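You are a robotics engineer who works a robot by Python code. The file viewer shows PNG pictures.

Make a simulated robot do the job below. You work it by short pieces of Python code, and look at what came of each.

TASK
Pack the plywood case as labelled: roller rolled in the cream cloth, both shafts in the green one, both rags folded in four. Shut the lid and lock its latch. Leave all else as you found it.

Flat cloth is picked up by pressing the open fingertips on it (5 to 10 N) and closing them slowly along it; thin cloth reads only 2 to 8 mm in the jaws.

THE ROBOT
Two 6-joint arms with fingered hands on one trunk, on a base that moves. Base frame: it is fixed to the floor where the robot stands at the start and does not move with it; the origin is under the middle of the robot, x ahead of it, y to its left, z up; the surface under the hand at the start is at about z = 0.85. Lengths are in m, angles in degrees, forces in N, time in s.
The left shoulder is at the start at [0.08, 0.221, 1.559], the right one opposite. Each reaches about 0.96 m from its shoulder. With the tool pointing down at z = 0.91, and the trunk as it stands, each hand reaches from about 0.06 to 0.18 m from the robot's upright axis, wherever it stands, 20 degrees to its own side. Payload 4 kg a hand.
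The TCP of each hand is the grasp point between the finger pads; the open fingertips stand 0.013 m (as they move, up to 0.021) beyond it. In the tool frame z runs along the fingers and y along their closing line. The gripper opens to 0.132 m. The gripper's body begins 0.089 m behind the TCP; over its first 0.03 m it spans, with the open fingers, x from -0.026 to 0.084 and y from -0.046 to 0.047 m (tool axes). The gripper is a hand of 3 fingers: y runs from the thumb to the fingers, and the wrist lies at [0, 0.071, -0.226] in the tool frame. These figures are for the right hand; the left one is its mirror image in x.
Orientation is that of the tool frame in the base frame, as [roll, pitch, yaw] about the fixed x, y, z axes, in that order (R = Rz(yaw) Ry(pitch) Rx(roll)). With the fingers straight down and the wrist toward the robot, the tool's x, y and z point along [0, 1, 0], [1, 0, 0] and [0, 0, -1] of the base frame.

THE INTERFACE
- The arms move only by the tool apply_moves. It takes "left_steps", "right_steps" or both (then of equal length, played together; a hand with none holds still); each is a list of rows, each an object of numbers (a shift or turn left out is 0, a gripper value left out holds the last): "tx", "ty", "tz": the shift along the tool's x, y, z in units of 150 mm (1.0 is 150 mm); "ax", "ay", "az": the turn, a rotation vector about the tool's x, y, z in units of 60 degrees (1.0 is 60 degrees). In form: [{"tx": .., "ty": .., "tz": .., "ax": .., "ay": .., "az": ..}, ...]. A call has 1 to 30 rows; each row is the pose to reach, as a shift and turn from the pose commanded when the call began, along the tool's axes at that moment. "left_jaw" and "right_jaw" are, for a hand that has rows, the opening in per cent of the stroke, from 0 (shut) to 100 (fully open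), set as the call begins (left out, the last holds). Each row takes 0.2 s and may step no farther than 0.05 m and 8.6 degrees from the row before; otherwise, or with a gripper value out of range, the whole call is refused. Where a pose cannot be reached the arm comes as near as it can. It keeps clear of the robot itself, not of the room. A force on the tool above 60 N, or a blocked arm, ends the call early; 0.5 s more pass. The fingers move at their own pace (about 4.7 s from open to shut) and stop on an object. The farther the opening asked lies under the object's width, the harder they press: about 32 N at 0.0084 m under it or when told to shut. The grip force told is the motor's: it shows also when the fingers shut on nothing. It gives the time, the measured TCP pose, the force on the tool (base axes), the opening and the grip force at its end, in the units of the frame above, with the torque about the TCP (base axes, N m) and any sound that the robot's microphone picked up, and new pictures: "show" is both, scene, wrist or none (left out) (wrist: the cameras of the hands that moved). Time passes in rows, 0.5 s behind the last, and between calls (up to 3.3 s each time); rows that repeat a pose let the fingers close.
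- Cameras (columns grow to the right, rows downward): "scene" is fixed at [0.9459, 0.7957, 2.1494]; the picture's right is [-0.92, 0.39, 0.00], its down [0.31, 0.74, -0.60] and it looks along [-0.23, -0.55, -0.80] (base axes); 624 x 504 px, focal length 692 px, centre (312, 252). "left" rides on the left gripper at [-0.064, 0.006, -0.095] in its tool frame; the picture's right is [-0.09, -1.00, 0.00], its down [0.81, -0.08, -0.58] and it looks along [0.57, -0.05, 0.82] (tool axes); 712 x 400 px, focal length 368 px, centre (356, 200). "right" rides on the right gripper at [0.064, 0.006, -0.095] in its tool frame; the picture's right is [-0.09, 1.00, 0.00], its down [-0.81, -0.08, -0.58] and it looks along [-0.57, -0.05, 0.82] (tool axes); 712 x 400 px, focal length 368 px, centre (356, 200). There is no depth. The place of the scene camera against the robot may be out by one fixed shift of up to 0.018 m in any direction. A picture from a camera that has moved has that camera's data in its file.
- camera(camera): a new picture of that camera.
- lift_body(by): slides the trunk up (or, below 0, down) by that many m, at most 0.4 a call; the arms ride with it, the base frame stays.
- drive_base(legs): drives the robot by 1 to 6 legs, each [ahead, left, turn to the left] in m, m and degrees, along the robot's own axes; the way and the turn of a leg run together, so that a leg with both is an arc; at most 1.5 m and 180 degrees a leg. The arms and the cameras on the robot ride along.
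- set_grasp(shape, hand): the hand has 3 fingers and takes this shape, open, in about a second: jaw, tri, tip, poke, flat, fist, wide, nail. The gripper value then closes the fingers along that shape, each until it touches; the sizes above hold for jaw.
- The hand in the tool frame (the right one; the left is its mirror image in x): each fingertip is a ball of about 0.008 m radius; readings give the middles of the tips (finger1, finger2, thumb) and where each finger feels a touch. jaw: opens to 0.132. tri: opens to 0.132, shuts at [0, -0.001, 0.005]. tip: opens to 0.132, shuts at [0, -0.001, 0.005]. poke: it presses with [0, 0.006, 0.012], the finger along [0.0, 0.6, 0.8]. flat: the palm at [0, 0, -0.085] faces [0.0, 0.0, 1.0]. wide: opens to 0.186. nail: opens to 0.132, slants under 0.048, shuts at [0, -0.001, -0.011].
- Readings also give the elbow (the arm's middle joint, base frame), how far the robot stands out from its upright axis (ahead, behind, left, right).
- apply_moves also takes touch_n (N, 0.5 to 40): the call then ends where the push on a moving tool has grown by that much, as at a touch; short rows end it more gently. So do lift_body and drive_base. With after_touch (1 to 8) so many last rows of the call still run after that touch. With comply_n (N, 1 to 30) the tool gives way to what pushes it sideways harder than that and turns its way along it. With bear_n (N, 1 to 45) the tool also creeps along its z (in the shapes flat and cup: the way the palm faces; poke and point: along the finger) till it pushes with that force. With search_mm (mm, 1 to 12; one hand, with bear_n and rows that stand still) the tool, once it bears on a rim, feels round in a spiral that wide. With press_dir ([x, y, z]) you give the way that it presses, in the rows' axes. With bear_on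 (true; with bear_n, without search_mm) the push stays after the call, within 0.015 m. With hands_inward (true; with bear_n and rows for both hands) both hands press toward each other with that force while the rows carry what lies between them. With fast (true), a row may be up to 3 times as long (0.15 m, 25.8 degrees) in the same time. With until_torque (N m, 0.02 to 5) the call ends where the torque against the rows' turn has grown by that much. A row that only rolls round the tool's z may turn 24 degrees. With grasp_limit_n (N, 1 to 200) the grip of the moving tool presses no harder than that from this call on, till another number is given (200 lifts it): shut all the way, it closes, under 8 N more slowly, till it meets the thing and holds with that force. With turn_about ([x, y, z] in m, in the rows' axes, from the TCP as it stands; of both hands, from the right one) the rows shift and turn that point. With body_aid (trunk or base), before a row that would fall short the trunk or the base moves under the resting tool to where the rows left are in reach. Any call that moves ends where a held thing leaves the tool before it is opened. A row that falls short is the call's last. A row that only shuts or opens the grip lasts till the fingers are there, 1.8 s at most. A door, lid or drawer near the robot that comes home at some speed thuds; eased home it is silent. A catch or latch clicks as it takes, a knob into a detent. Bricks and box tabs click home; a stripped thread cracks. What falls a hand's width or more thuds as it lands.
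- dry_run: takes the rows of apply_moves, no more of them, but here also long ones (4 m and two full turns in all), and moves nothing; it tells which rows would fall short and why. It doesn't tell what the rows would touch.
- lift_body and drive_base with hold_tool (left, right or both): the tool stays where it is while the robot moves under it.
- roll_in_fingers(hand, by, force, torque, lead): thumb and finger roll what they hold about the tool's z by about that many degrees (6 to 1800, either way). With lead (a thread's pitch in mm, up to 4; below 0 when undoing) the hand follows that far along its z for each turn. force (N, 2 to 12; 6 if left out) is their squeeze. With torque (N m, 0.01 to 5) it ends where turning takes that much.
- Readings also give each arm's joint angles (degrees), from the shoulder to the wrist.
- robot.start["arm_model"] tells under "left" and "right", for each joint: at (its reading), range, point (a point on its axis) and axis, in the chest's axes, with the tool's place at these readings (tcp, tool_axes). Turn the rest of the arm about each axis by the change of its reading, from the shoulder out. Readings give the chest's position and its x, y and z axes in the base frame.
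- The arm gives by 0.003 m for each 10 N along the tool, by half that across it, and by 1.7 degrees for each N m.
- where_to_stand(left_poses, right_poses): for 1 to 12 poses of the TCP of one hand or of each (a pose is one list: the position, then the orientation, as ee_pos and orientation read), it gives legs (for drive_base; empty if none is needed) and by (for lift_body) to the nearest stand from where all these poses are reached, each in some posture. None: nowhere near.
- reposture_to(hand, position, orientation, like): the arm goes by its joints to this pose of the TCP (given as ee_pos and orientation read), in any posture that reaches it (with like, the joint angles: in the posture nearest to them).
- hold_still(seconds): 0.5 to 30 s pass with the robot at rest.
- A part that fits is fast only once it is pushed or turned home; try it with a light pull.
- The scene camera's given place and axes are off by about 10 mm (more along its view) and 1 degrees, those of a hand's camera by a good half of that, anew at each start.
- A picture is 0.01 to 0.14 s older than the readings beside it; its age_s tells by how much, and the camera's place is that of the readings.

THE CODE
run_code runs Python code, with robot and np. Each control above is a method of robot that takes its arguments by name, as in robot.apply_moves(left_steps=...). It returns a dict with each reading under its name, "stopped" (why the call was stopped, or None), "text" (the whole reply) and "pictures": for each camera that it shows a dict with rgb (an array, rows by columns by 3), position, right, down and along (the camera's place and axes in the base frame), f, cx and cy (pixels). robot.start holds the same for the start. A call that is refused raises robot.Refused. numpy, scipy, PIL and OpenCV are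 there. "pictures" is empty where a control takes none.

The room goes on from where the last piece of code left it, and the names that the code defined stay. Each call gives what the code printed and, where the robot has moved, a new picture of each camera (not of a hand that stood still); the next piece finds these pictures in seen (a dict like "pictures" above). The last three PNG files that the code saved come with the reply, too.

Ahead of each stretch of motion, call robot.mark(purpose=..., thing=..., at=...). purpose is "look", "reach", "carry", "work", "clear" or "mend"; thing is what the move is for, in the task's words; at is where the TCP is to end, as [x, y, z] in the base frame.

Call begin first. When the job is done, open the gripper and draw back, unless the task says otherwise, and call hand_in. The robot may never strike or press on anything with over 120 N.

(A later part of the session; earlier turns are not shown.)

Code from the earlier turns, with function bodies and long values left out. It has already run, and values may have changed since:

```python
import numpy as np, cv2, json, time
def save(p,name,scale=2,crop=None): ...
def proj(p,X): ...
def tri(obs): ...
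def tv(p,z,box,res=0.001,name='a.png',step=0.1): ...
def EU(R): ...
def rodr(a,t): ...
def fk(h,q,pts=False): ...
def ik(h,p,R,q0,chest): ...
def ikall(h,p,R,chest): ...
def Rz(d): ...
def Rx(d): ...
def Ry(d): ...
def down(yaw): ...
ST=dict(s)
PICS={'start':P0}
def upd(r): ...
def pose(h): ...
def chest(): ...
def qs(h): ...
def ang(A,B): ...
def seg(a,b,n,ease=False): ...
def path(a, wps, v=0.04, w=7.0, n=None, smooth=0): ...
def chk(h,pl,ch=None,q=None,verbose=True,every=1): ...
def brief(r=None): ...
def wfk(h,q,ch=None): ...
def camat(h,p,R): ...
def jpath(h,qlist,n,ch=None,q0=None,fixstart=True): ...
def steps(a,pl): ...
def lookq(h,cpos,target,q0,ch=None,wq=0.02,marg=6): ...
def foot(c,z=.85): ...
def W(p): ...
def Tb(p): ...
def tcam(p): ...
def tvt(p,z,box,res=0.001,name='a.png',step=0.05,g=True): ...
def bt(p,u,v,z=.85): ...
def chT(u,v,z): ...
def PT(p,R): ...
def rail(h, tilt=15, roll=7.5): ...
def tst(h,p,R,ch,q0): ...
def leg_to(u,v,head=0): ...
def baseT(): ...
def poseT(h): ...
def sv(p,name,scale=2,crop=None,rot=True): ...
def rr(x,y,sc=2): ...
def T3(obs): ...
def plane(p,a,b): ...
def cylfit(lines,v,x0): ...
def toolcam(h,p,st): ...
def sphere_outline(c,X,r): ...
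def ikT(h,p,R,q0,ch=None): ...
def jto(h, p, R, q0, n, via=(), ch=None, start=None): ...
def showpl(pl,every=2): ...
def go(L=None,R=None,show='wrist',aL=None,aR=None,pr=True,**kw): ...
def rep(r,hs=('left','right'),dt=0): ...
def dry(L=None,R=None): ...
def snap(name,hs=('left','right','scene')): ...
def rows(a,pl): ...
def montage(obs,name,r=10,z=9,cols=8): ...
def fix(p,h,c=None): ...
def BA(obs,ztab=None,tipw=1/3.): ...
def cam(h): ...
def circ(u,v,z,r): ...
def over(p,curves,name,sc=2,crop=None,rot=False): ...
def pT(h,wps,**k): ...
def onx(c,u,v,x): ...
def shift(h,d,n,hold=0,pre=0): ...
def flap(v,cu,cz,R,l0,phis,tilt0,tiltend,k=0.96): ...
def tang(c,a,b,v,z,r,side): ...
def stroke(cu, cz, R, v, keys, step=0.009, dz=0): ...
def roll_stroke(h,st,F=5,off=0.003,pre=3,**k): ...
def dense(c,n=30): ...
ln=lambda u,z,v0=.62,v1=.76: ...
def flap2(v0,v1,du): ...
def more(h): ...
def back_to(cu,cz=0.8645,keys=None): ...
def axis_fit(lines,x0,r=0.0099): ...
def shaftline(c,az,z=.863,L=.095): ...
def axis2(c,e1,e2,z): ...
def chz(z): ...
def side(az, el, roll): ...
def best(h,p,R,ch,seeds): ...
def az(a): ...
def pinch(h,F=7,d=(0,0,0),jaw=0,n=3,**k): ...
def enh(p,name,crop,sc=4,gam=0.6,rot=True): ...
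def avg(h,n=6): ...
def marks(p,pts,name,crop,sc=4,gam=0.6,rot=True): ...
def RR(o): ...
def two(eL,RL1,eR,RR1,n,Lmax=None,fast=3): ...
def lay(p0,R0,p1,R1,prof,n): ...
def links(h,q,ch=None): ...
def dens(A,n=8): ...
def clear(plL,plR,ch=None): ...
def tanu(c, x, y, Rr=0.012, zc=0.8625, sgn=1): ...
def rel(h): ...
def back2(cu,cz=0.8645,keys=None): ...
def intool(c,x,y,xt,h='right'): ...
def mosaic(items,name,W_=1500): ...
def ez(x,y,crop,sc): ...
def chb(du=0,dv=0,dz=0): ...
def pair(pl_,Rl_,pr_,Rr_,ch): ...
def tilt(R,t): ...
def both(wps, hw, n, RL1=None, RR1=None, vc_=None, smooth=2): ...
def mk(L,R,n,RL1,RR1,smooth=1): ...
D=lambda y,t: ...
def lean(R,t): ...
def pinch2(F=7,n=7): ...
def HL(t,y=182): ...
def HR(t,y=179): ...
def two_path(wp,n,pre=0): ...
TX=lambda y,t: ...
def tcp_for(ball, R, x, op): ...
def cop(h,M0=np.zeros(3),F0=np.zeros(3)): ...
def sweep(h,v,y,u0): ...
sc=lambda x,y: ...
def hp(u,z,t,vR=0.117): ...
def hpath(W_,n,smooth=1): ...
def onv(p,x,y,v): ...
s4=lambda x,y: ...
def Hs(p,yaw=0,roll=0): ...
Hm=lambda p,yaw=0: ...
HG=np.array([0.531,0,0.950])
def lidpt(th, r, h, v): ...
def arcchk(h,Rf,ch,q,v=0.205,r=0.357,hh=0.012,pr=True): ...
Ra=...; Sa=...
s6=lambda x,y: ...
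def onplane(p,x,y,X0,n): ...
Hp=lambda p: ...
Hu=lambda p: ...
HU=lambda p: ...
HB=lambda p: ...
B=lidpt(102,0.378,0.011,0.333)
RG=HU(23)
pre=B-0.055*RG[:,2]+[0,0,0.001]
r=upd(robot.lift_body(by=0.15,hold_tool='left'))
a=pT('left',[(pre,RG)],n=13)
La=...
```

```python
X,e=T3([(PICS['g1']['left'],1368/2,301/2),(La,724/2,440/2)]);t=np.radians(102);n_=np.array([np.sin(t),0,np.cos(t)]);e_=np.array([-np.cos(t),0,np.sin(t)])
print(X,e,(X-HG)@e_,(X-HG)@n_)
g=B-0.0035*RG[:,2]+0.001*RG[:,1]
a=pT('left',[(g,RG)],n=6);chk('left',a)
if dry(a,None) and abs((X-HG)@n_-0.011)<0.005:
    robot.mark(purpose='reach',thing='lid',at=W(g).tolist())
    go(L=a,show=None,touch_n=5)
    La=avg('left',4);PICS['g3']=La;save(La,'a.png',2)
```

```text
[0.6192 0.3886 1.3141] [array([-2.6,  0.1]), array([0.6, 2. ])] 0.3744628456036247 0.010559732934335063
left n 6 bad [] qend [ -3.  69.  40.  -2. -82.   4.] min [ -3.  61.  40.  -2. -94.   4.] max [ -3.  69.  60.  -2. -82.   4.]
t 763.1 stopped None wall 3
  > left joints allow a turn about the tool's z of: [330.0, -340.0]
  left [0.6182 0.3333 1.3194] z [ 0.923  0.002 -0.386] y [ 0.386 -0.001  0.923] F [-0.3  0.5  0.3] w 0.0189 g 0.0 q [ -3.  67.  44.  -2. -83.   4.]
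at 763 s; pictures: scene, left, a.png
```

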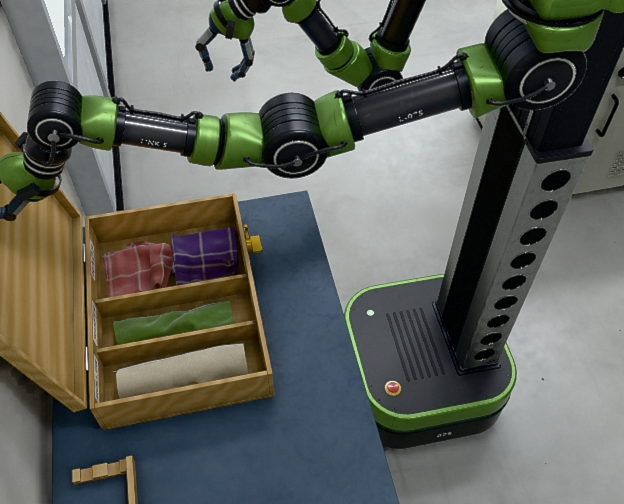

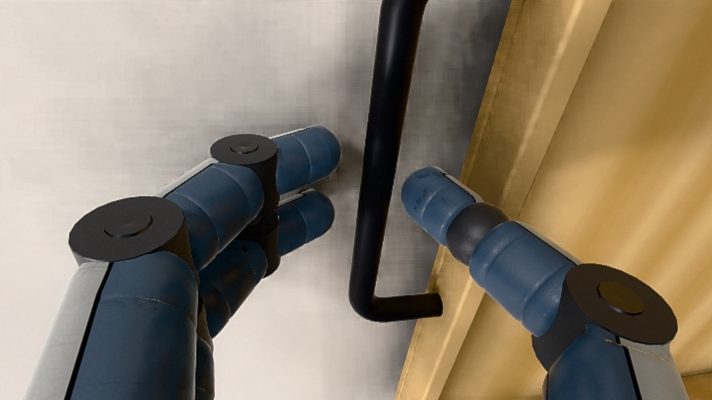

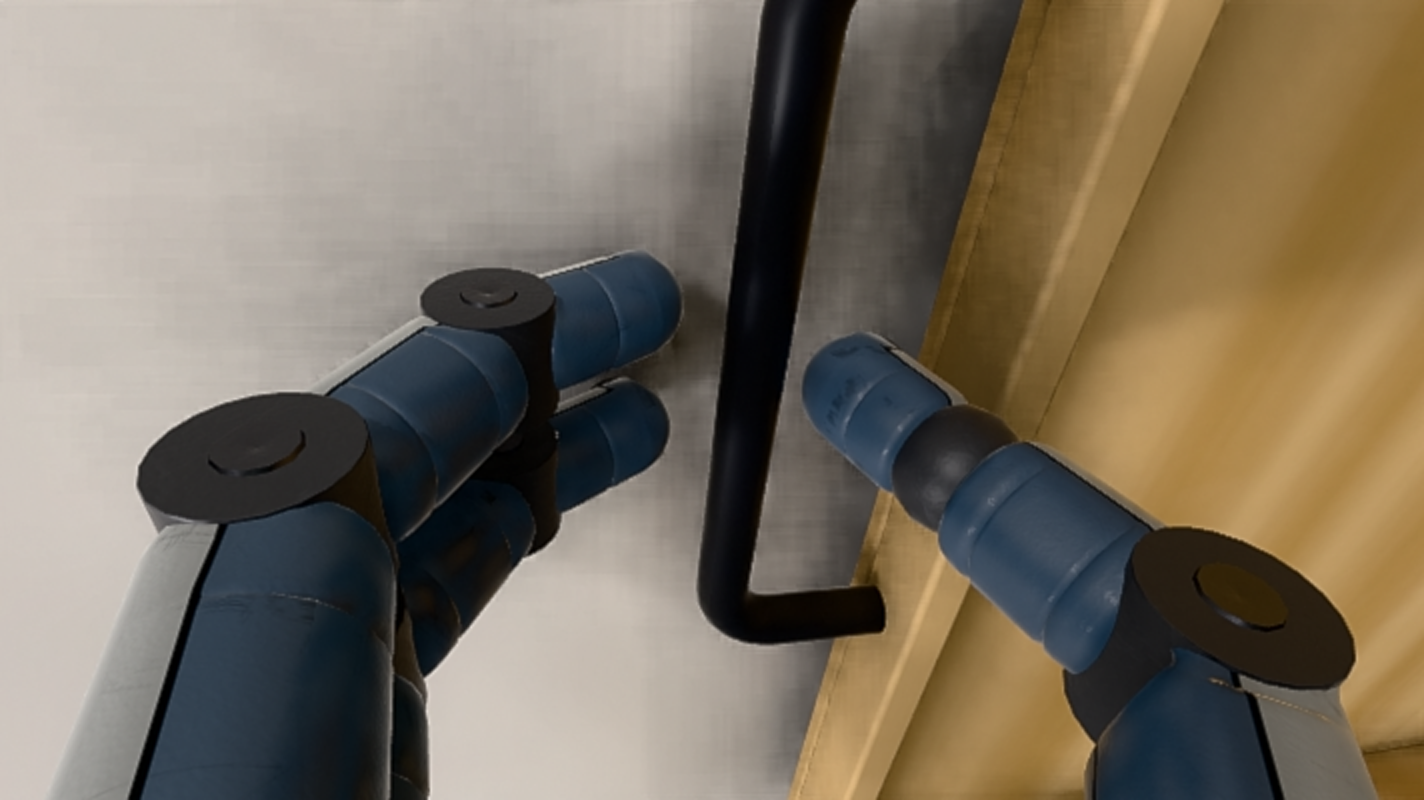

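```python
X,e=T3([(PICS['g1']['left'],1368/2,301/2),(PICS['g2'],724/2,440/2),(La,730/2,615/2)]);print(X,e,(X-HG)@e_,(X-HG)@n_)
p,R=poseT('left');print('bar in tool',R.T@(lidpt(102,0.378,(X-HG)@n_,0.333)-p))
robot.mark(purpose='work',thing='lid',at=W(p).tolist())
go(L=shift('left',-0.001*R[:,1],1,hold=3),left_jaw=0,grasp_limit_n=16,show=None);print(ST['left_fingertips'],ST['left_touch'])
La=avg('left',4);PICS['g4']=La;save(La,'a.png',2)
```

```text
[0.6194 0.3889 1.3143] [array([-2.4,  0.6]), array([-0. ,  2.3]), array([ 1.4, -0.9])] 0.3747289232679811 0.010711779730001822
bar in tool [-0.0004 -0.001   0.0024]
t 765.8 stopped None wall 6
  > left_mean force: [1.45, 0.38, -0.5]
  > left_touch: [[-0.0106, 0.0025, 0.0019], [0.0121, 0.0032, 0.0025], [0.0006, -0.0072, 0.0008]]
  > right_mean force: [-1.62, -0.13, -1.98]
  > left joints allow a turn about the tool's z of: [180.0, -170.0]
  left [0.6176 0.3326 1.3185] z [ 0.923  0.001 -0.386] y [ 0.386 -0.002  0.923] F [ 1.5 -0.3 -0.6] w 0.0062 g 15.4 q [ -3.  67.  44.  -2. -84.   4.]
[[-0.0118, 0.0076, 0.0053], [0.0123, 0.0071, 0.0052], [-0.0004, -0.0129, 0.003]] [[-0.0106, 0.0025, 0.0019], [0.0121, 0.0032, 0.0025], [0.0006, -0.0072, 0.0008]]
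at 766 s; pictures: scene, left, a.png
```

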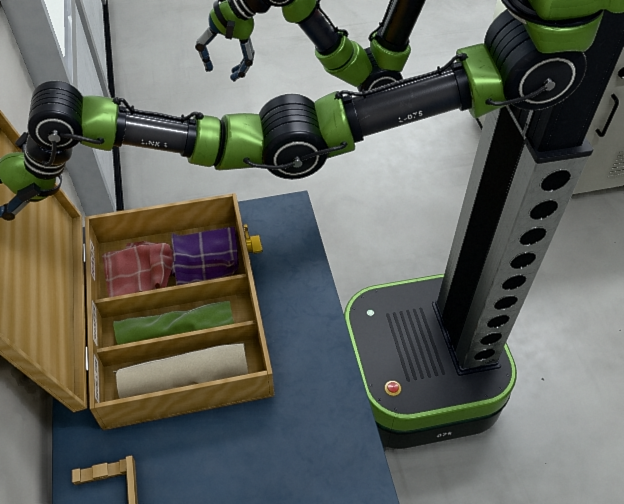

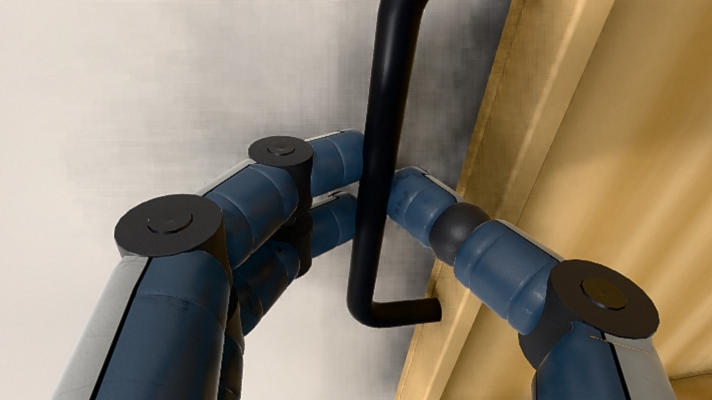

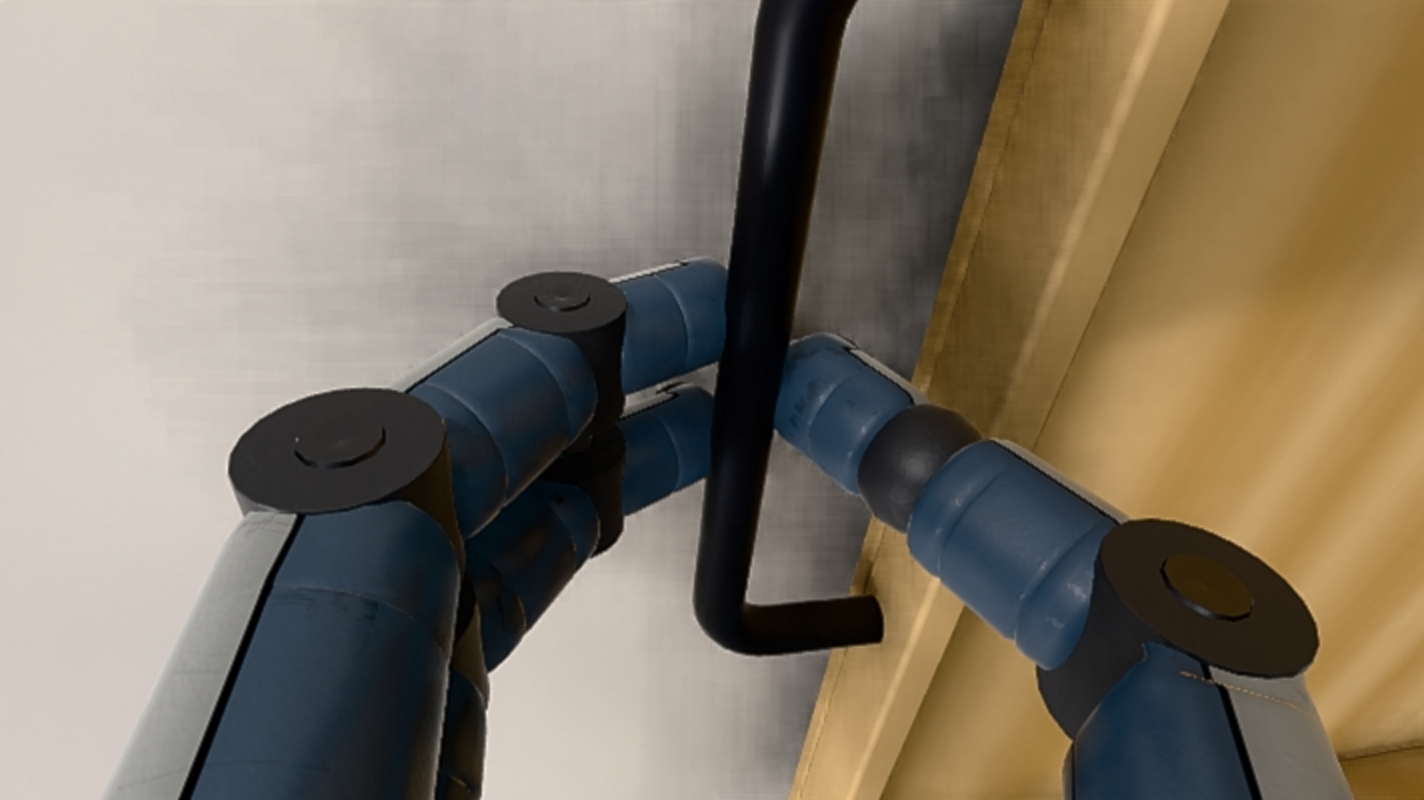

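```python
bt_=np.array([0,-0.002,-0.001]);p,R=poseT('left');Bn=p+R@bt_;rB=np.hypot(Bn[0]-HG[0],Bn[2]-HG[2]);ph0=np.degrees(np.arctan2(Bn[2]-HG[2],HG[0]-Bn[0]));vB=Bn[1];print(rB,ph0)
def lidpose(ph,r=None):
    r=rB if r is None else r
    Rr=HU(1+22*ph/ph0);X=np.array([HG[0]-r*np.cos(np.radians(ph)),vB,HG[2]+r*np.sin(np.radians(ph))]);return PT(X-Rr@bt_,Rr)
full=[lidpose(x) for x in np.linspace(ph0,1.7,26)[1:]];chk('left',full);print(dry(full,None),clear(full,None))
phs=[ph0-x for x in np.cumsum([1.5,3,4.5,5,5,5,5,5,5,5,4,3])]
a=[lidpose(x) for x in phs]
if dry(a,None):
    robot.mark(purpose='work',thing='lid',at=np.array(full[-1][0]).tolist())
    go(L=a,show=None);print(phs[-1],ST['left_fingertips'],ST['left_touch'])
    La=avg('left',4);PICS['g5']=La;save(La,'a.png',2)
```

```text
0.3767239530672323 103.01872181899292
left n 25 bad [] qend [-13. -26. 104. -20. -32.  27.] min [ -13.  -27.   55.  -20. -107.    4.] max [ -3.  62. 133.  -2. -32.  27.]
True [0.41 0.41 0.41 0.41 0.41 0.41 0.41 0.4  0.4  0.4  0.39 0.39 0.39 0.39 0.39 0.39 0.39 0.39 0.39 0.4  0.4  0.4  0.4  0.41 0.41]
t 768.7 stopped None wall 11
  > left_touch: [-, -, [-0.0004, -0.0084, -0.0055]]
  > left joints allow a turn about the tool's z of: [180.0, -160.0]
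  left [0.3008 0.3325 1.2504] z [ 0.978  0.002 -0.21 ] y [0.21  0.006 0.978] F [ 4.9  1.3 -9.4] w 0.0019 g 16.4 q [  -7.   10.  130.   -5. -101.    6.]
52.018721818992915 [[-0.0126, -0.0024, 0.0018], [0.0119, -0.0013, 0.0013], [-0.0004, -0.0095, 0.003]] [None, None, [-0.0004, -0.0084, -0.0055]]
at 769 s; pictures: scene, left, a.png
```

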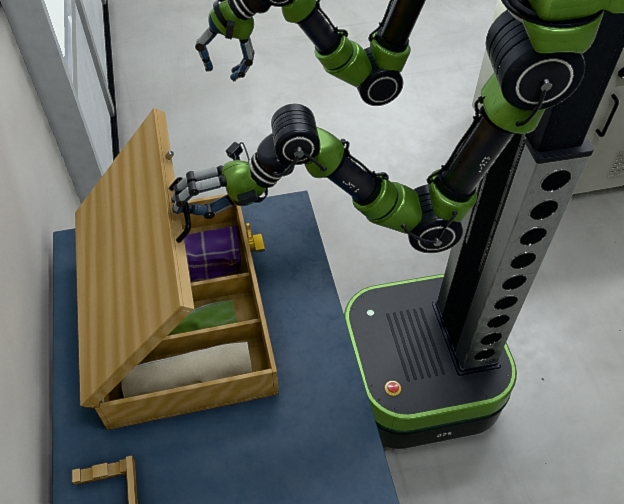

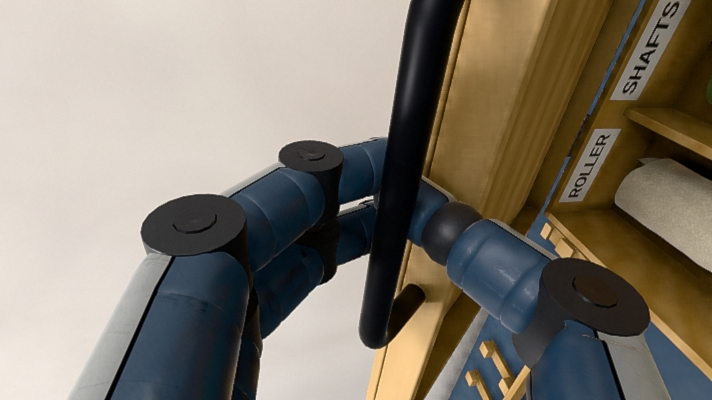

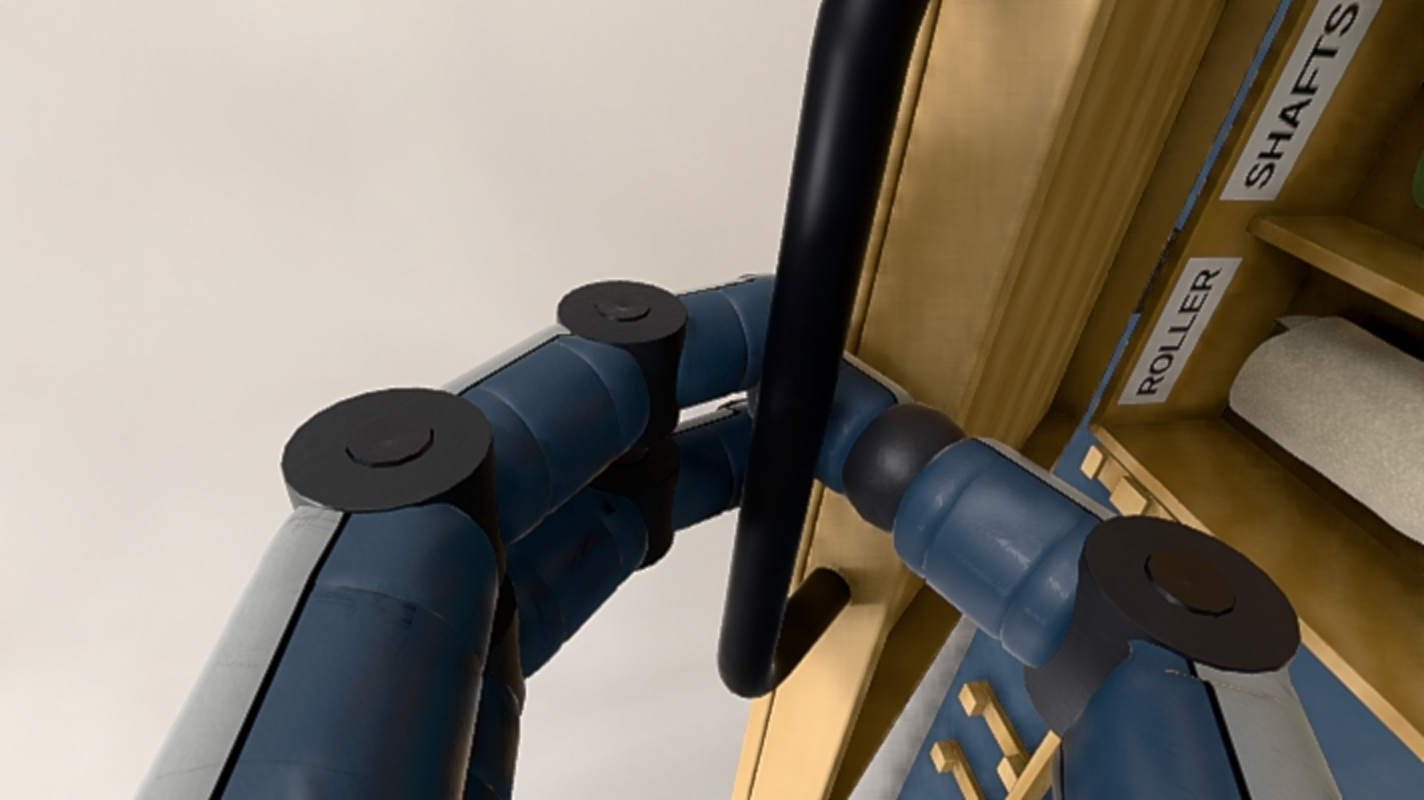

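```python
print(list(PICS.keys())[-12:])
print(poseT('left')[0], poseT('right')[0], baseT())
```

```text
['f30', 'f31', 'f32', 'f33', 'f34', 'f35', 'f36', 'g1', 'g2', 'g3', 'g4', 'g5']
[0.3008 0.3325 1.2504] [ 0.1728 -0.0697  1.2005] [-0.3409  0.1609 -1.3   ]
at 769 s; pictures: none, as the robot has not moved
```

```python
sc=avg('scene',8); rr_=avg('right',4); ll_=avg('left',4)
PICS['g6']={'scene':sc,'right':rr_,'left':ll_}
print([ (k,list(PICS[k].keys())) for k in ['g1','g2','g3','g4','g5','f36']])
a=PICS['g1']['scene']['rgb']; b=sc['rgb']
cr=(130,190,400,440)
im=np.concatenate([a[cr[1]:cr[3],cr[0]:cr[2]],b[cr[1]:cr[3],cr[0]:cr[2]]],1)
save(im,'cmp.png',3)
save(rr_,'r.png',2)
save(ll_,'l.png',2)
```

```text
[('g1', ['left', 'right', 'scene']), ('g2', ['position', 'right', 'down', 'along', 'f', 'cx', 'cy', 'age_s', 'rgb', 'raw']), ('g3', ['position', 'right', 'down', 'along', 'f', 'cx', 'cy', 'age_s', 'rgb', 'raw']), ('g4', ['position', 'right', 'down', 'along', 'f', 'cx', 'cy', 'age_s', 'rgb', 'raw']), ('g5', ['position', 'right', 'down', 'along', 'f', 'cx', 'cy', 'age_s', 'rgb', 'raw']), ('f36', ['left', 'right', 'scene'])]
at 769 s; pictures: cmp.png, r.png, l.png
```

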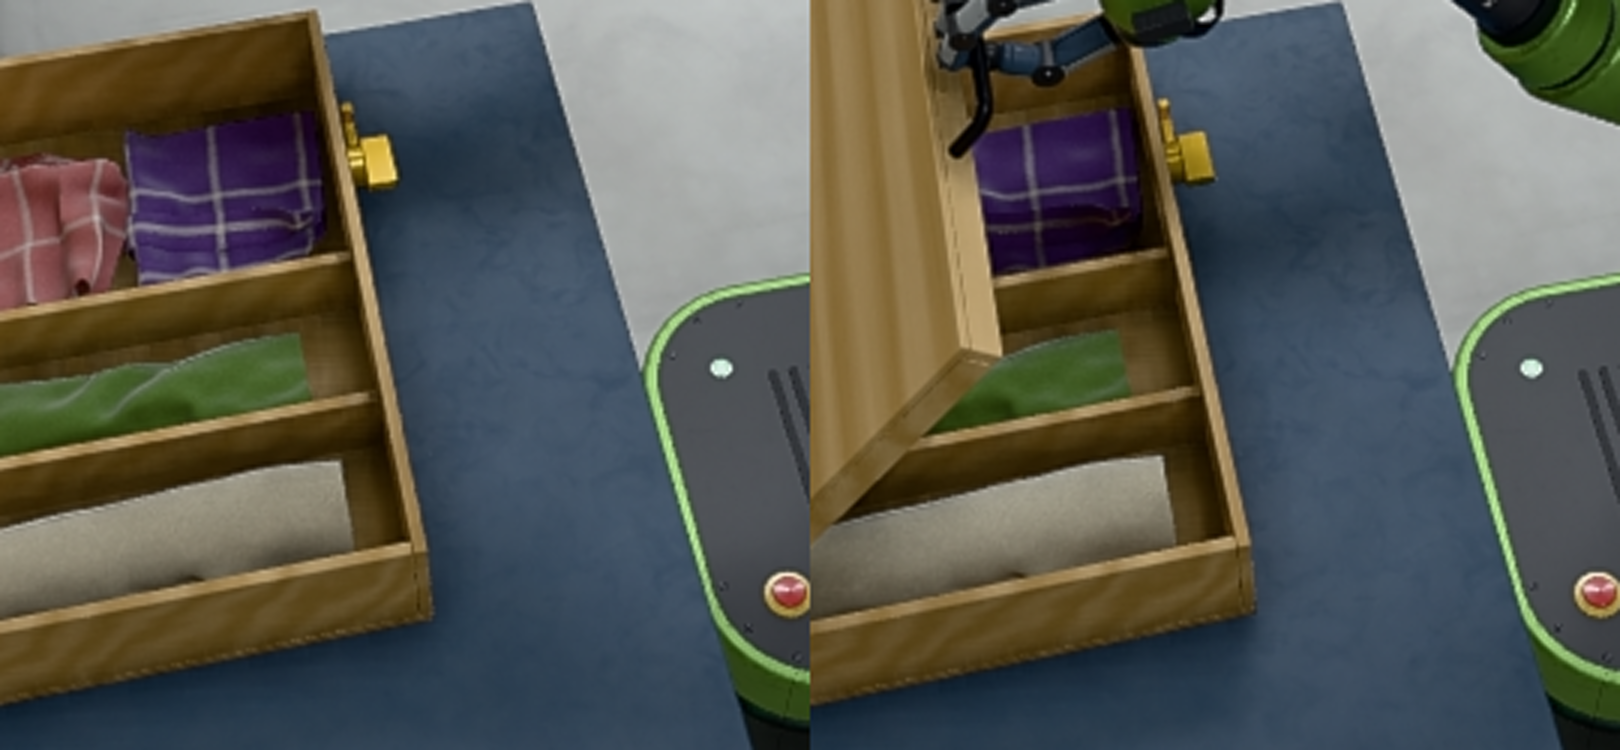

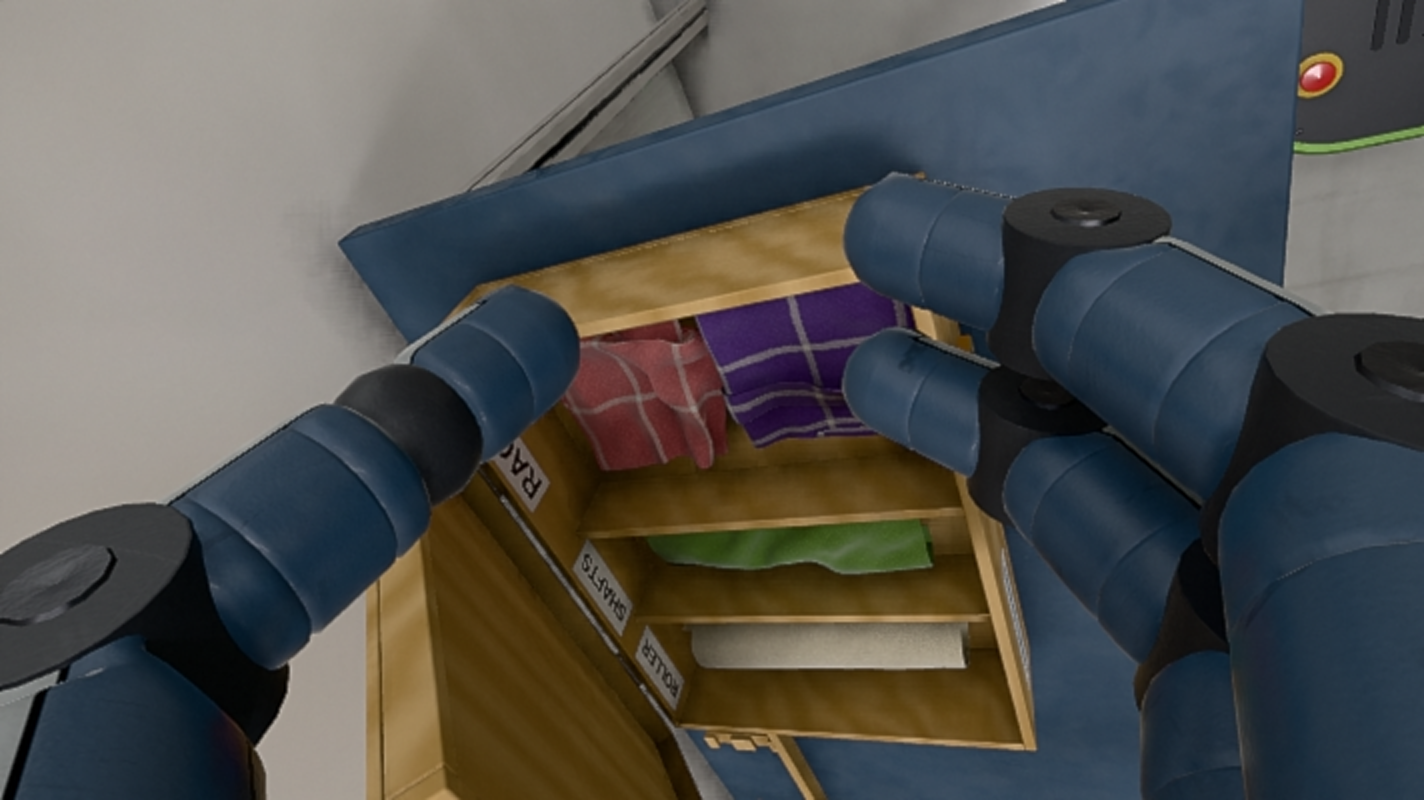

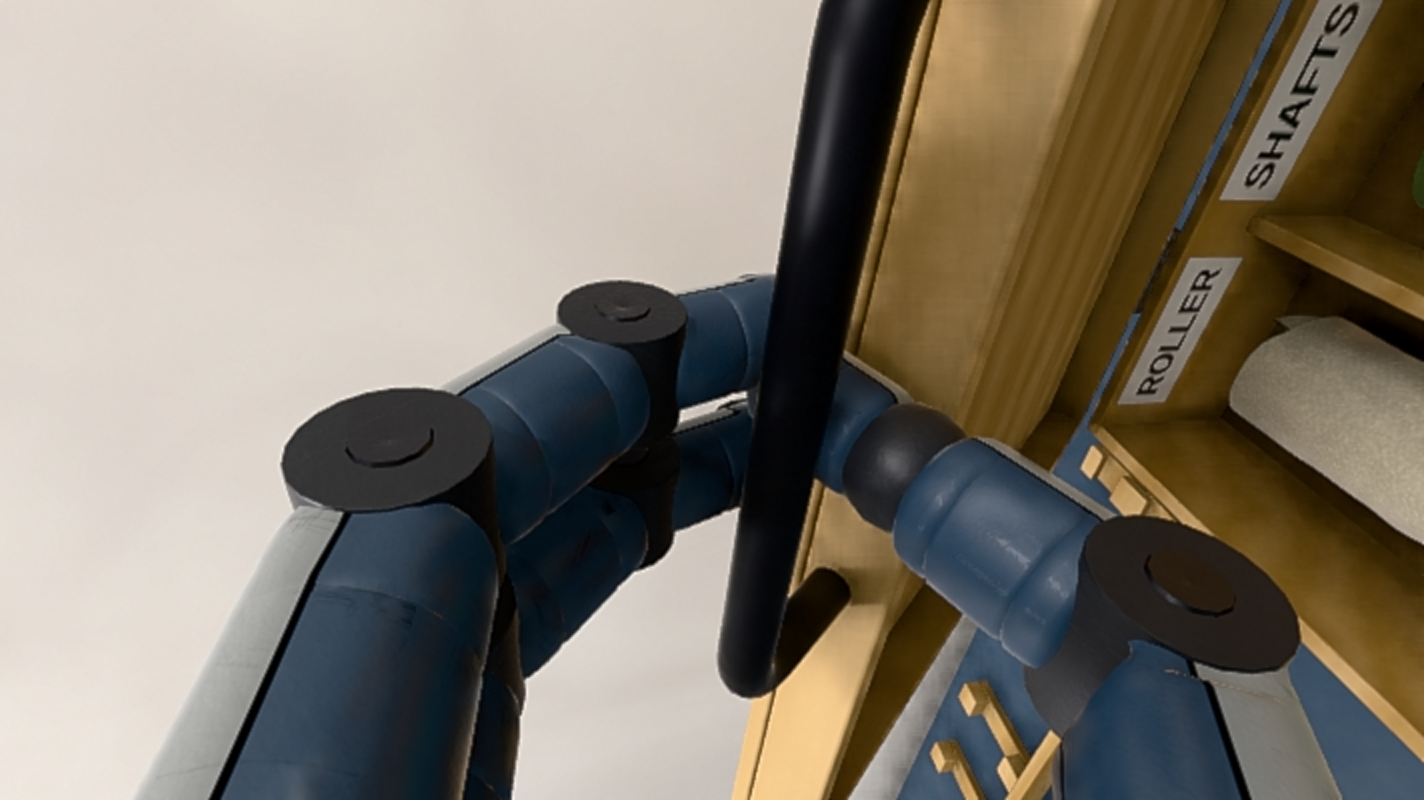

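```python
def match(a,b,x,y,w=9,s=10):
    A=cv2.resize(a[y-w:y+w+1,x-w:x+w+1],None,fx=4,fy=4,interpolation=cv2.INTER_CUBIC)
    B=cv2.resize(b[y-w-s:y+w+s+1,x-w-s:x+w+s+1],None,fx=4,fy=4,interpolation=cv2.INTER_CUBIC)
    m=cv2.matchTemplate(B,A,cv2.TM_CCOEFF_NORMED);j,i=np.unravel_index(m.argmax(),m.shape)
    return i/4-s,j/4-s,m.max()
s0=PICS['g1']['scene']
for nm,(x,y,z) in {'FL rim':(269,371,0.949),'FL foot':(273,395,0.85),'latch':(255,243,0.92),'div1':(254,323,0.94),'div2':(247,276,0.94),'bench':(307,192,0.85)}.items():
    dx,dy,c=match(a,b,x,y)
    print(nm,dx,dy,round(c,2),bt(s0,x,y,z).round(4),(bt(sc,x+dx,y+dy,z)-bt(s0,x,y,z)).round(4))
print(ST.keys())
print(qs('left') if callable(qs) else qs)
```

```text
FL rim 4.5 -2.0 0.97 [0.1915 0.5172 0.949 ] [-0.0092 -0.0023  0.    ]
FL foot 4.0 -2.5 0.88 [0.1882 0.5208 0.85  ] [-0.0089 -0.0037  0.    ]
latch 2.5 -1.5 0.78 [0.1638 0.1846 0.92  ] [-0.0062 -0.003   0.    ]
div1 3.75 -1.75 0.98 [0.2013 0.4007 0.94  ] [-0.0081 -0.0024  0.    ]
div2 3.25 -1.25 0.98 [0.1965 0.2836 0.94  ] [-0.0072 -0.0017  0.    ]
bench 0.0 0.0 1.0 [ 0.0049 -0.0012  0.85  ] [0. 0. 0.]
dict_keys(['stopped', 'text', 't', 'left_ee_pos', 'left_orientation', 'left_ft_force', 'left_moment', 'left_gripper_width', 'left_finger_force', 'left_shape', 'left_fingertips', 'left_joint angles', 'left_elbow', 'right_ee_pos', 'right_orientation', 'right_ft_force', 'right_moment', 'right_gripper_width', 'right_finger_force', 'right_shape', 'right_fingertips', 'right_joint angles', 'right_elbow', 'trunk travel left (down, up)', 'robot x, y, heading', 'stands out', 'chest position', 'chest axes', 'pictures', 'arm_model', "left joints allow a turn about the tool's z of", "right joints allow a turn about the tool's z of", 'left_mean force', 'left_touch', 'right_mean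 force', 'stopped in row 9 (left hand)', 'right_touch', 'stopped in row 7 (right hand)', 'stopped in row 5 (right hand)', 'stopped in row 11 (right hand)', 'stopped in row 4 (right hand)', 'stopped in row 4 (left hand)'])
[  -7.1    9.6    0.   129.5   -5.  -101.2    5.7]
at 769 s; pictures: none, as the robot has not moved
```

```python
HG=np.array([0.5235,0,0.950]); bt_=np.array([0,-0.005,-0.010])
p_,R_=poseT('left');X=p_+R_@bt_;r_now=np.hypot(X[0]-HG[0],X[2]-HG[2]);ph_now=np.degrees(np.arctan2(X[2]-HG[2],HG[0]-X[0]));print(X,r_now,ph_now)
phs=[48.5,44,39,34,29,24,19.5,15.5,12,9.5]
pl=[lidpose(f,r=0.3755) for f in phs]
chk('left',pl)
robot.mark(purpose='work',thing='lid',at=[float(x) for x in lidpose(2,0.3755)[0]])
r=go(L=pl,show='both')
print(ST['left_touch'],ST['left_fingertips'])
```

```text
[0.2899 0.3325 1.2476] 0.37831008107232744 51.87591688297422
left n 10 bad [] qend [-13. -27. 115. -15. -43.  20.] min [-13. -27. 115. -15. -97.   6.] max [ -7.   6. 133.  -5. -43.  20.]
t 770.3 stopped stopped in row 4 (left hand): the held thing left the tool; the commanded pose is now the measured one wall 7
  > left_touch: [-, -, [0.0003, -0.0059, -0.0029]]
  > left joints allow a turn about the tool's z of: [180.0, -150.0]
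  > stopped in row 4 (left hand): the held thing left the tool; the commanded pose is now the measured one
  left [0.2357 0.3319 1.1818] z [ 0.988  0.003 -0.155] y [ 0.155 -0.005  0.988] F [ 1.7  1.1 -5. ] w 0.0009 g 16.1 q [ -9.  -8. 133.  -7. -84.   8.]
[None, None, [0.0003, -0.0059, -0.0029]] [[-0.0126, -0.0015, 0.0029], [0.0118, -0.002, 0.0021], [0.0, -0.0072, 0.0019]]
at 770 s; pictures: scene, left
```

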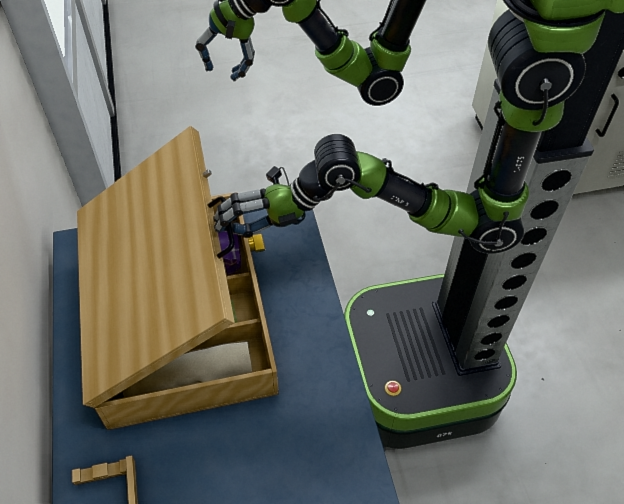

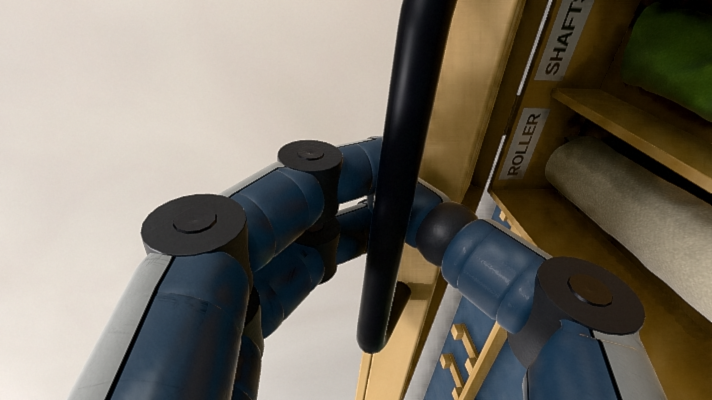

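```python
p_,R_=poseT('left');X=p_+R_@bt_;r_now=np.hypot(X[0]-HG[0],X[2]-HG[2]);ph_now=np.degrees(np.arctan2(X[2]-HG[2],HG[0]-X[0]));print(X,r_now,ph_now)
phs=[34.5,30,25,20,15.5,11.5,8.5,6.5]
pl=[lidpose(f,r=0.3755) for f in phs]
chk('left',pl)
robot.mark(purpose='work',thing='lid',at=[float(x) for x in lidpose(2,0.3755)[0]])
r=go(L=pl,show='both')
print(ST['left_touch'],ST['left_fingertips'])
```

```text
[0.225  0.3319 1.1784] 0.37586106204984576 37.422727385547006
left n 8 bad [] qend [-13. -26. 111. -16. -39.  22.] min [-13. -26. 111. -16. -80.   9.] max [ -9. -11. 132.  -7. -39.  22.]
t 772.5 stopped None wall 9
  > left_touch: [-, -, [-0.0002, -0.0075, -0.0053]]
  > left joints allow a turn about the tool's z of: [170.0, -150.0]
  left [0.1627 0.3326 0.9976] z [ 0.999  0.002 -0.038] y [0.038 0.    0.999] F [ 7.1  0.6 -4. ] w 0.0022 g 16.1 q [-13. -27. 112. -17. -39.  23.]
[None, None, [-0.0002, -0.0075, -0.0053]] [[-0.0126, -0.0015, 0.0029], [0.0123, -0.0007, 0.0023], [0.0, -0.0072, 0.0019]]
at 773 s; pictures: scene, left
```

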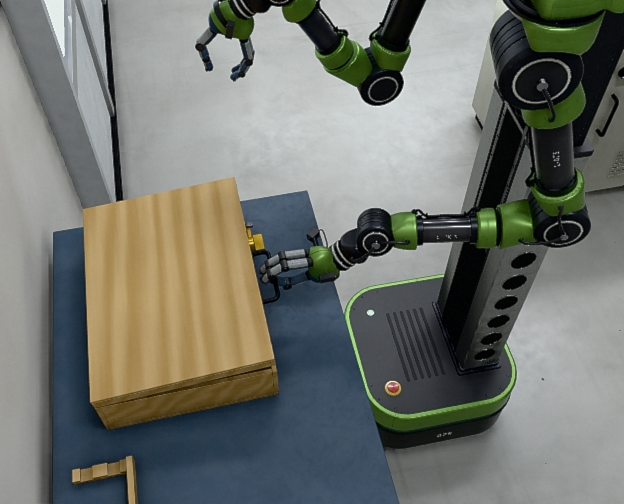

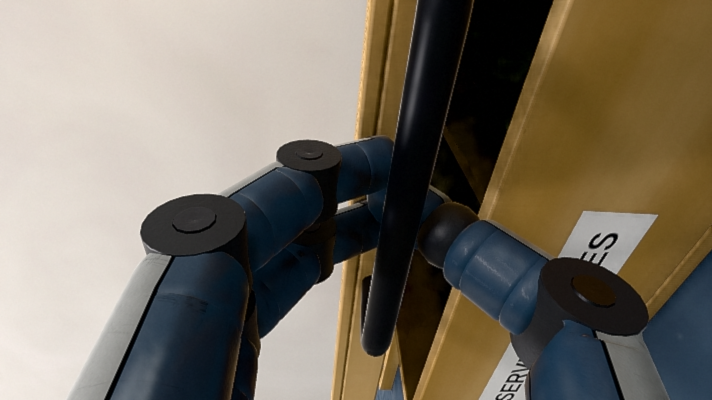

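```python
phs=[5.5,4.5,3.6,2.8,2.1,1.5,1.0]
pl=[lidpose(f,r=0.3742) for f in phs]
chk('left',pl)
robot.mark(purpose='work',thing='lid',at=[float(x) for x in pl[-1][0]])
r=go(L=pl,show='both',touch_n=7)
print(ST['left_touch'],ST['left_fingertips'])
```

```text
left n 7 bad [] qend [-13. -25. 103. -20. -32.  27.] min [-13. -26. 103. -20. -38.  23.] max [-13. -25. 110. -17. -32.  27.]
t 774.9 stopped None wall 9
  > left_touch: [[-0.009, 0.001, -0.0027], -, -]
  > left joints allow a turn about the tool's z of: [170.0, -150.0]
  left [0.1571 0.3327 0.9617] z [ 1.    -0.002 -0.024] y [ 0.024 -0.004  1.   ] F [2.  0.3 1.1] w 0.0059 g 15.7 q [-13. -26. 104. -20. -32.  27.]
[[-0.009, 0.001, -0.0027], None, None] [[-0.0124, 0.0024, 0.0032], [0.0122, 0.0026, 0.002], [0.0, -0.0059, 0.0005]]
at 775 s; pictures: scene, left
```

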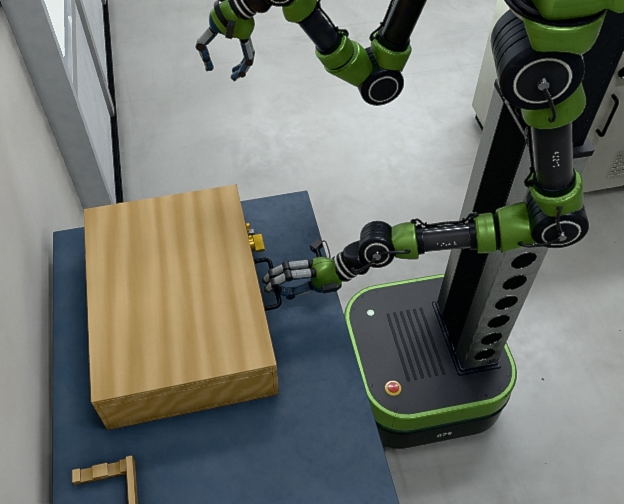

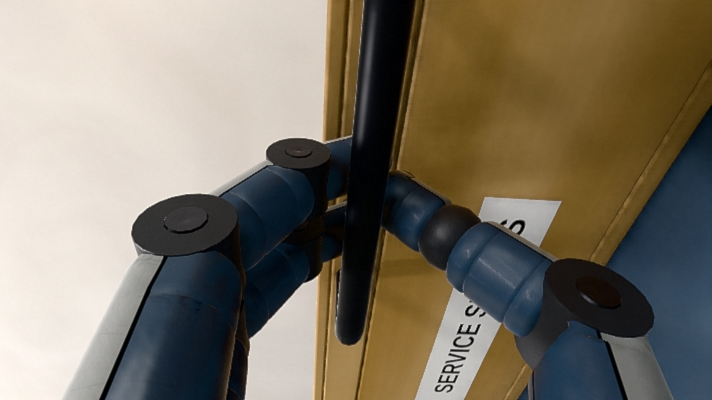

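```python
sc=avg('scene',10); rr_=avg('right',6); ll_=avg('left',4)
PICS['g7']={'scene':sc,'right':rr_,'left':ll_}
enh(sc,'s.png',(225,205,305,305),10,0.7,rot=False)
save(rr_,'r.png',2)
```

```text
at 775 s; pictures: s.png, r.png
```

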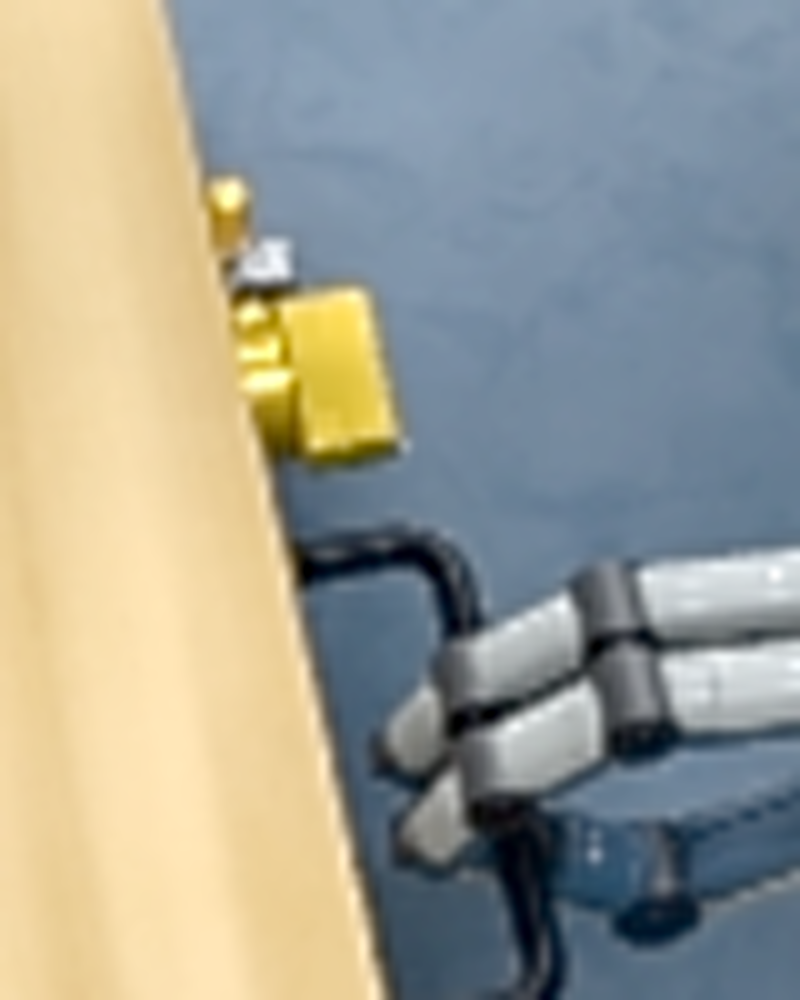

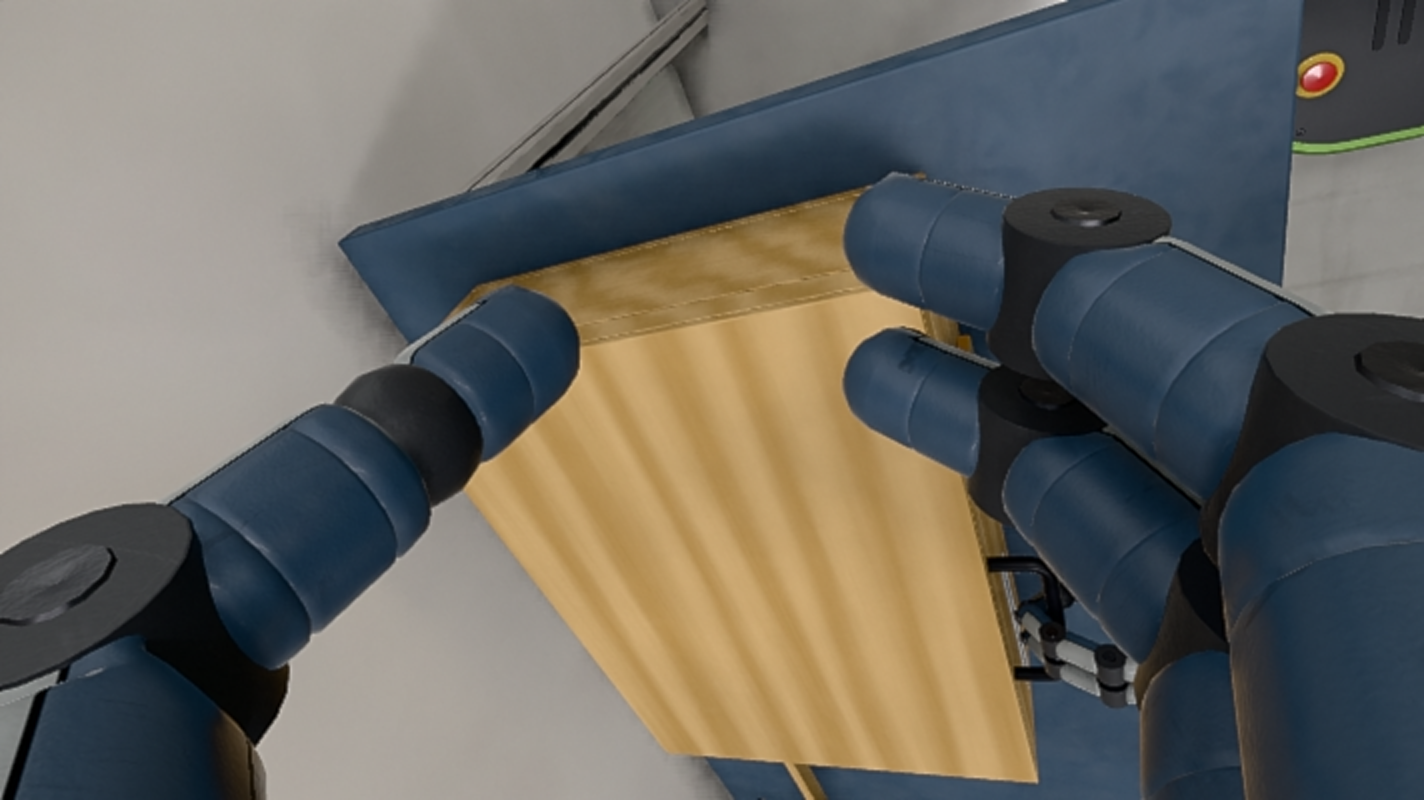

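```python
def Rxd(a):
    a=np.radians(a);return np.array([[1,0,0],[0,np.cos(a),-np.sin(a)],[0,np.sin(a),np.cos(a)]])
p0,R0=poseT('left')
for pit in (0,5,10):
    wp=[(p0+[-0.042,0,0.001],R0),([0.105,0.26,0.94],HU(pit)),([0.105,0.20,0.922],HU(pit)),([0.155,0.20,0.92],HU(pit))]
    pl=pT('left',wp)
    pl+= [PT([0.155,0.2,0.92],Rxd(-a)@HU(pit)) for a in range(8,121,8)]
    q=qs('left');out=[]
    for i,(p,R) in enumerate(pl):
        q,e=ik('left',p,R,q,chest());out.append((q.copy(),e))
    print('pitch',pit,len(pl))
    for i in (1,4,7,10,14,18,len(pl)-1): print('  ',i,np.round(out[i][0]),round(out[i][1],1),links('left',out[i][0])[1:3].round(3).tolist())
    print(dry(L=pl[:30]))
print([(j['at'],j['range']) for j in robot.start['arm_model']['left']['joints']] if 'joints' in robot.start['arm_model']['left'] else robot.start['arm_model']['left'].keys())
```

```text
pitch 0 21
   1 [-28. -29.   0. 104. -39. -36.  53.] 0.0 [[-0.394, 0.454, 1.153], [-0.114, 0.3, 1.026]]
   4 [-49. -18.   0.  90. -51. -49.  77.] 0.0 [[-0.313, 0.441, 1.13], [-0.109, 0.2, 0.992]]
   7 [-39. -15.   0.  88. -43. -31.  77.] 0.0 [[-0.311, 0.423, 1.127], [-0.071, 0.22, 0.988]]
   10 [-34. -17.   0.  86. -33. -11.  84.] 0.0 [[-0.322, 0.423, 1.128], [-0.071, 0.246, 0.974]]
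   14 [-30. -16.   0.  79. -28.  17. 101.] 0.0 [[-0.32, 0.416, 1.127], [-0.071, 0.267, 0.942]]
   18 [-30. -12.   0.  68. -12.  43. 111.] 0.0 [[-0.298, 0.402, 1.124], [-0.071, 0.269, 0.903]]
   20 [-31.  -9.   0.  62.  -4.  56. 118.] 0.0 [[-0.281, 0.393, 1.122], [-0.071, 0.261, 0.885]]
True
pitch 5 21
   1 [-27. -29.   0. 106. -34. -38.  48.] 0.0 [[-0.395, 0.453, 1.153], [-0.111, 0.3, 1.035]]
   4 [-48. -18.   0.  94. -43. -51.  69.] 0.0 [[-0.316, 0.442, 1.13], [-0.102, 0.2, 1.012]]
   7 [-37. -16.   0.  92. -30. -35.  63.] 0.0 [[-0.317, 0.424, 1.128], [-0.064, 0.225, 1.007]]
   10 [-31. -18.   0.  90.   3. -15.  47.] 0.0 [[-0.33, 0.424, 1.13], [-0.064, 0.258, 0.989]]
   14 [-25. -17.   0.  81. 124. -21. -53.] 0.0 [[-0.327, 0.413, 1.128], [-0.064, 0.286, 0.948]]
   18 [-24. -12.   0.  67. 155. -48. -59.] 0.0 [[-0.299, 0.399, 1.124], [-0.064, 0.288, 0.898]]
   20 [-26.  -8.   0.  58. 165. -62. -56.] 0.3 [[-0.276, 0.389, 1.122], [-0.063, 0.279, 0.875]]
True
pitch 10 21
   1 [-27. -29.   0. 107. -30. -41.  44.] 0.0 [[-0.396, 0.452, 1.153], [-0.108, 0.299, 1.044]]
   4 [-46. -18.   0.  98. -35. -55.  61.] 0.0 [[-0.318, 0.441, 1.13], [-0.094, 0.2, 1.03]]
   7 [-35. -17.   0.  95. -19. -39.  53.] 0.0 [[-0.32, 0.423, 1.128], [-0.055, 0.23, 1.025]]
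   10 [-27. -19.   0.  93.  20. -22.  28.] 0.0 [[-0.336, 0.421, 1.131], [-0.055, 0.27, 1.003]]
   14 [-20. -17.   0.  83. 107. -28. -38.] 0.0 [[-0.332, 0.408, 1.129], [-0.055, 0.304, 0.954]]
   18 [-19. -11.   0.  66. 144. -54. -52.] 0.0 [[-0.296, 0.394, 1.123], [-0.055, 0.306, 0.894]]
   20 [-22.  -6.   0.  55. 157. -68. -51.] 0.0 [[-0.267, 0.383, 1.122], [-0.055, 0.294, 0.866]]
True
dict_keys(['at', 'range', 'point', 'axis', 'slides', 'tcp', 'tool_axes'])
at 775 s; pictures: scene
```

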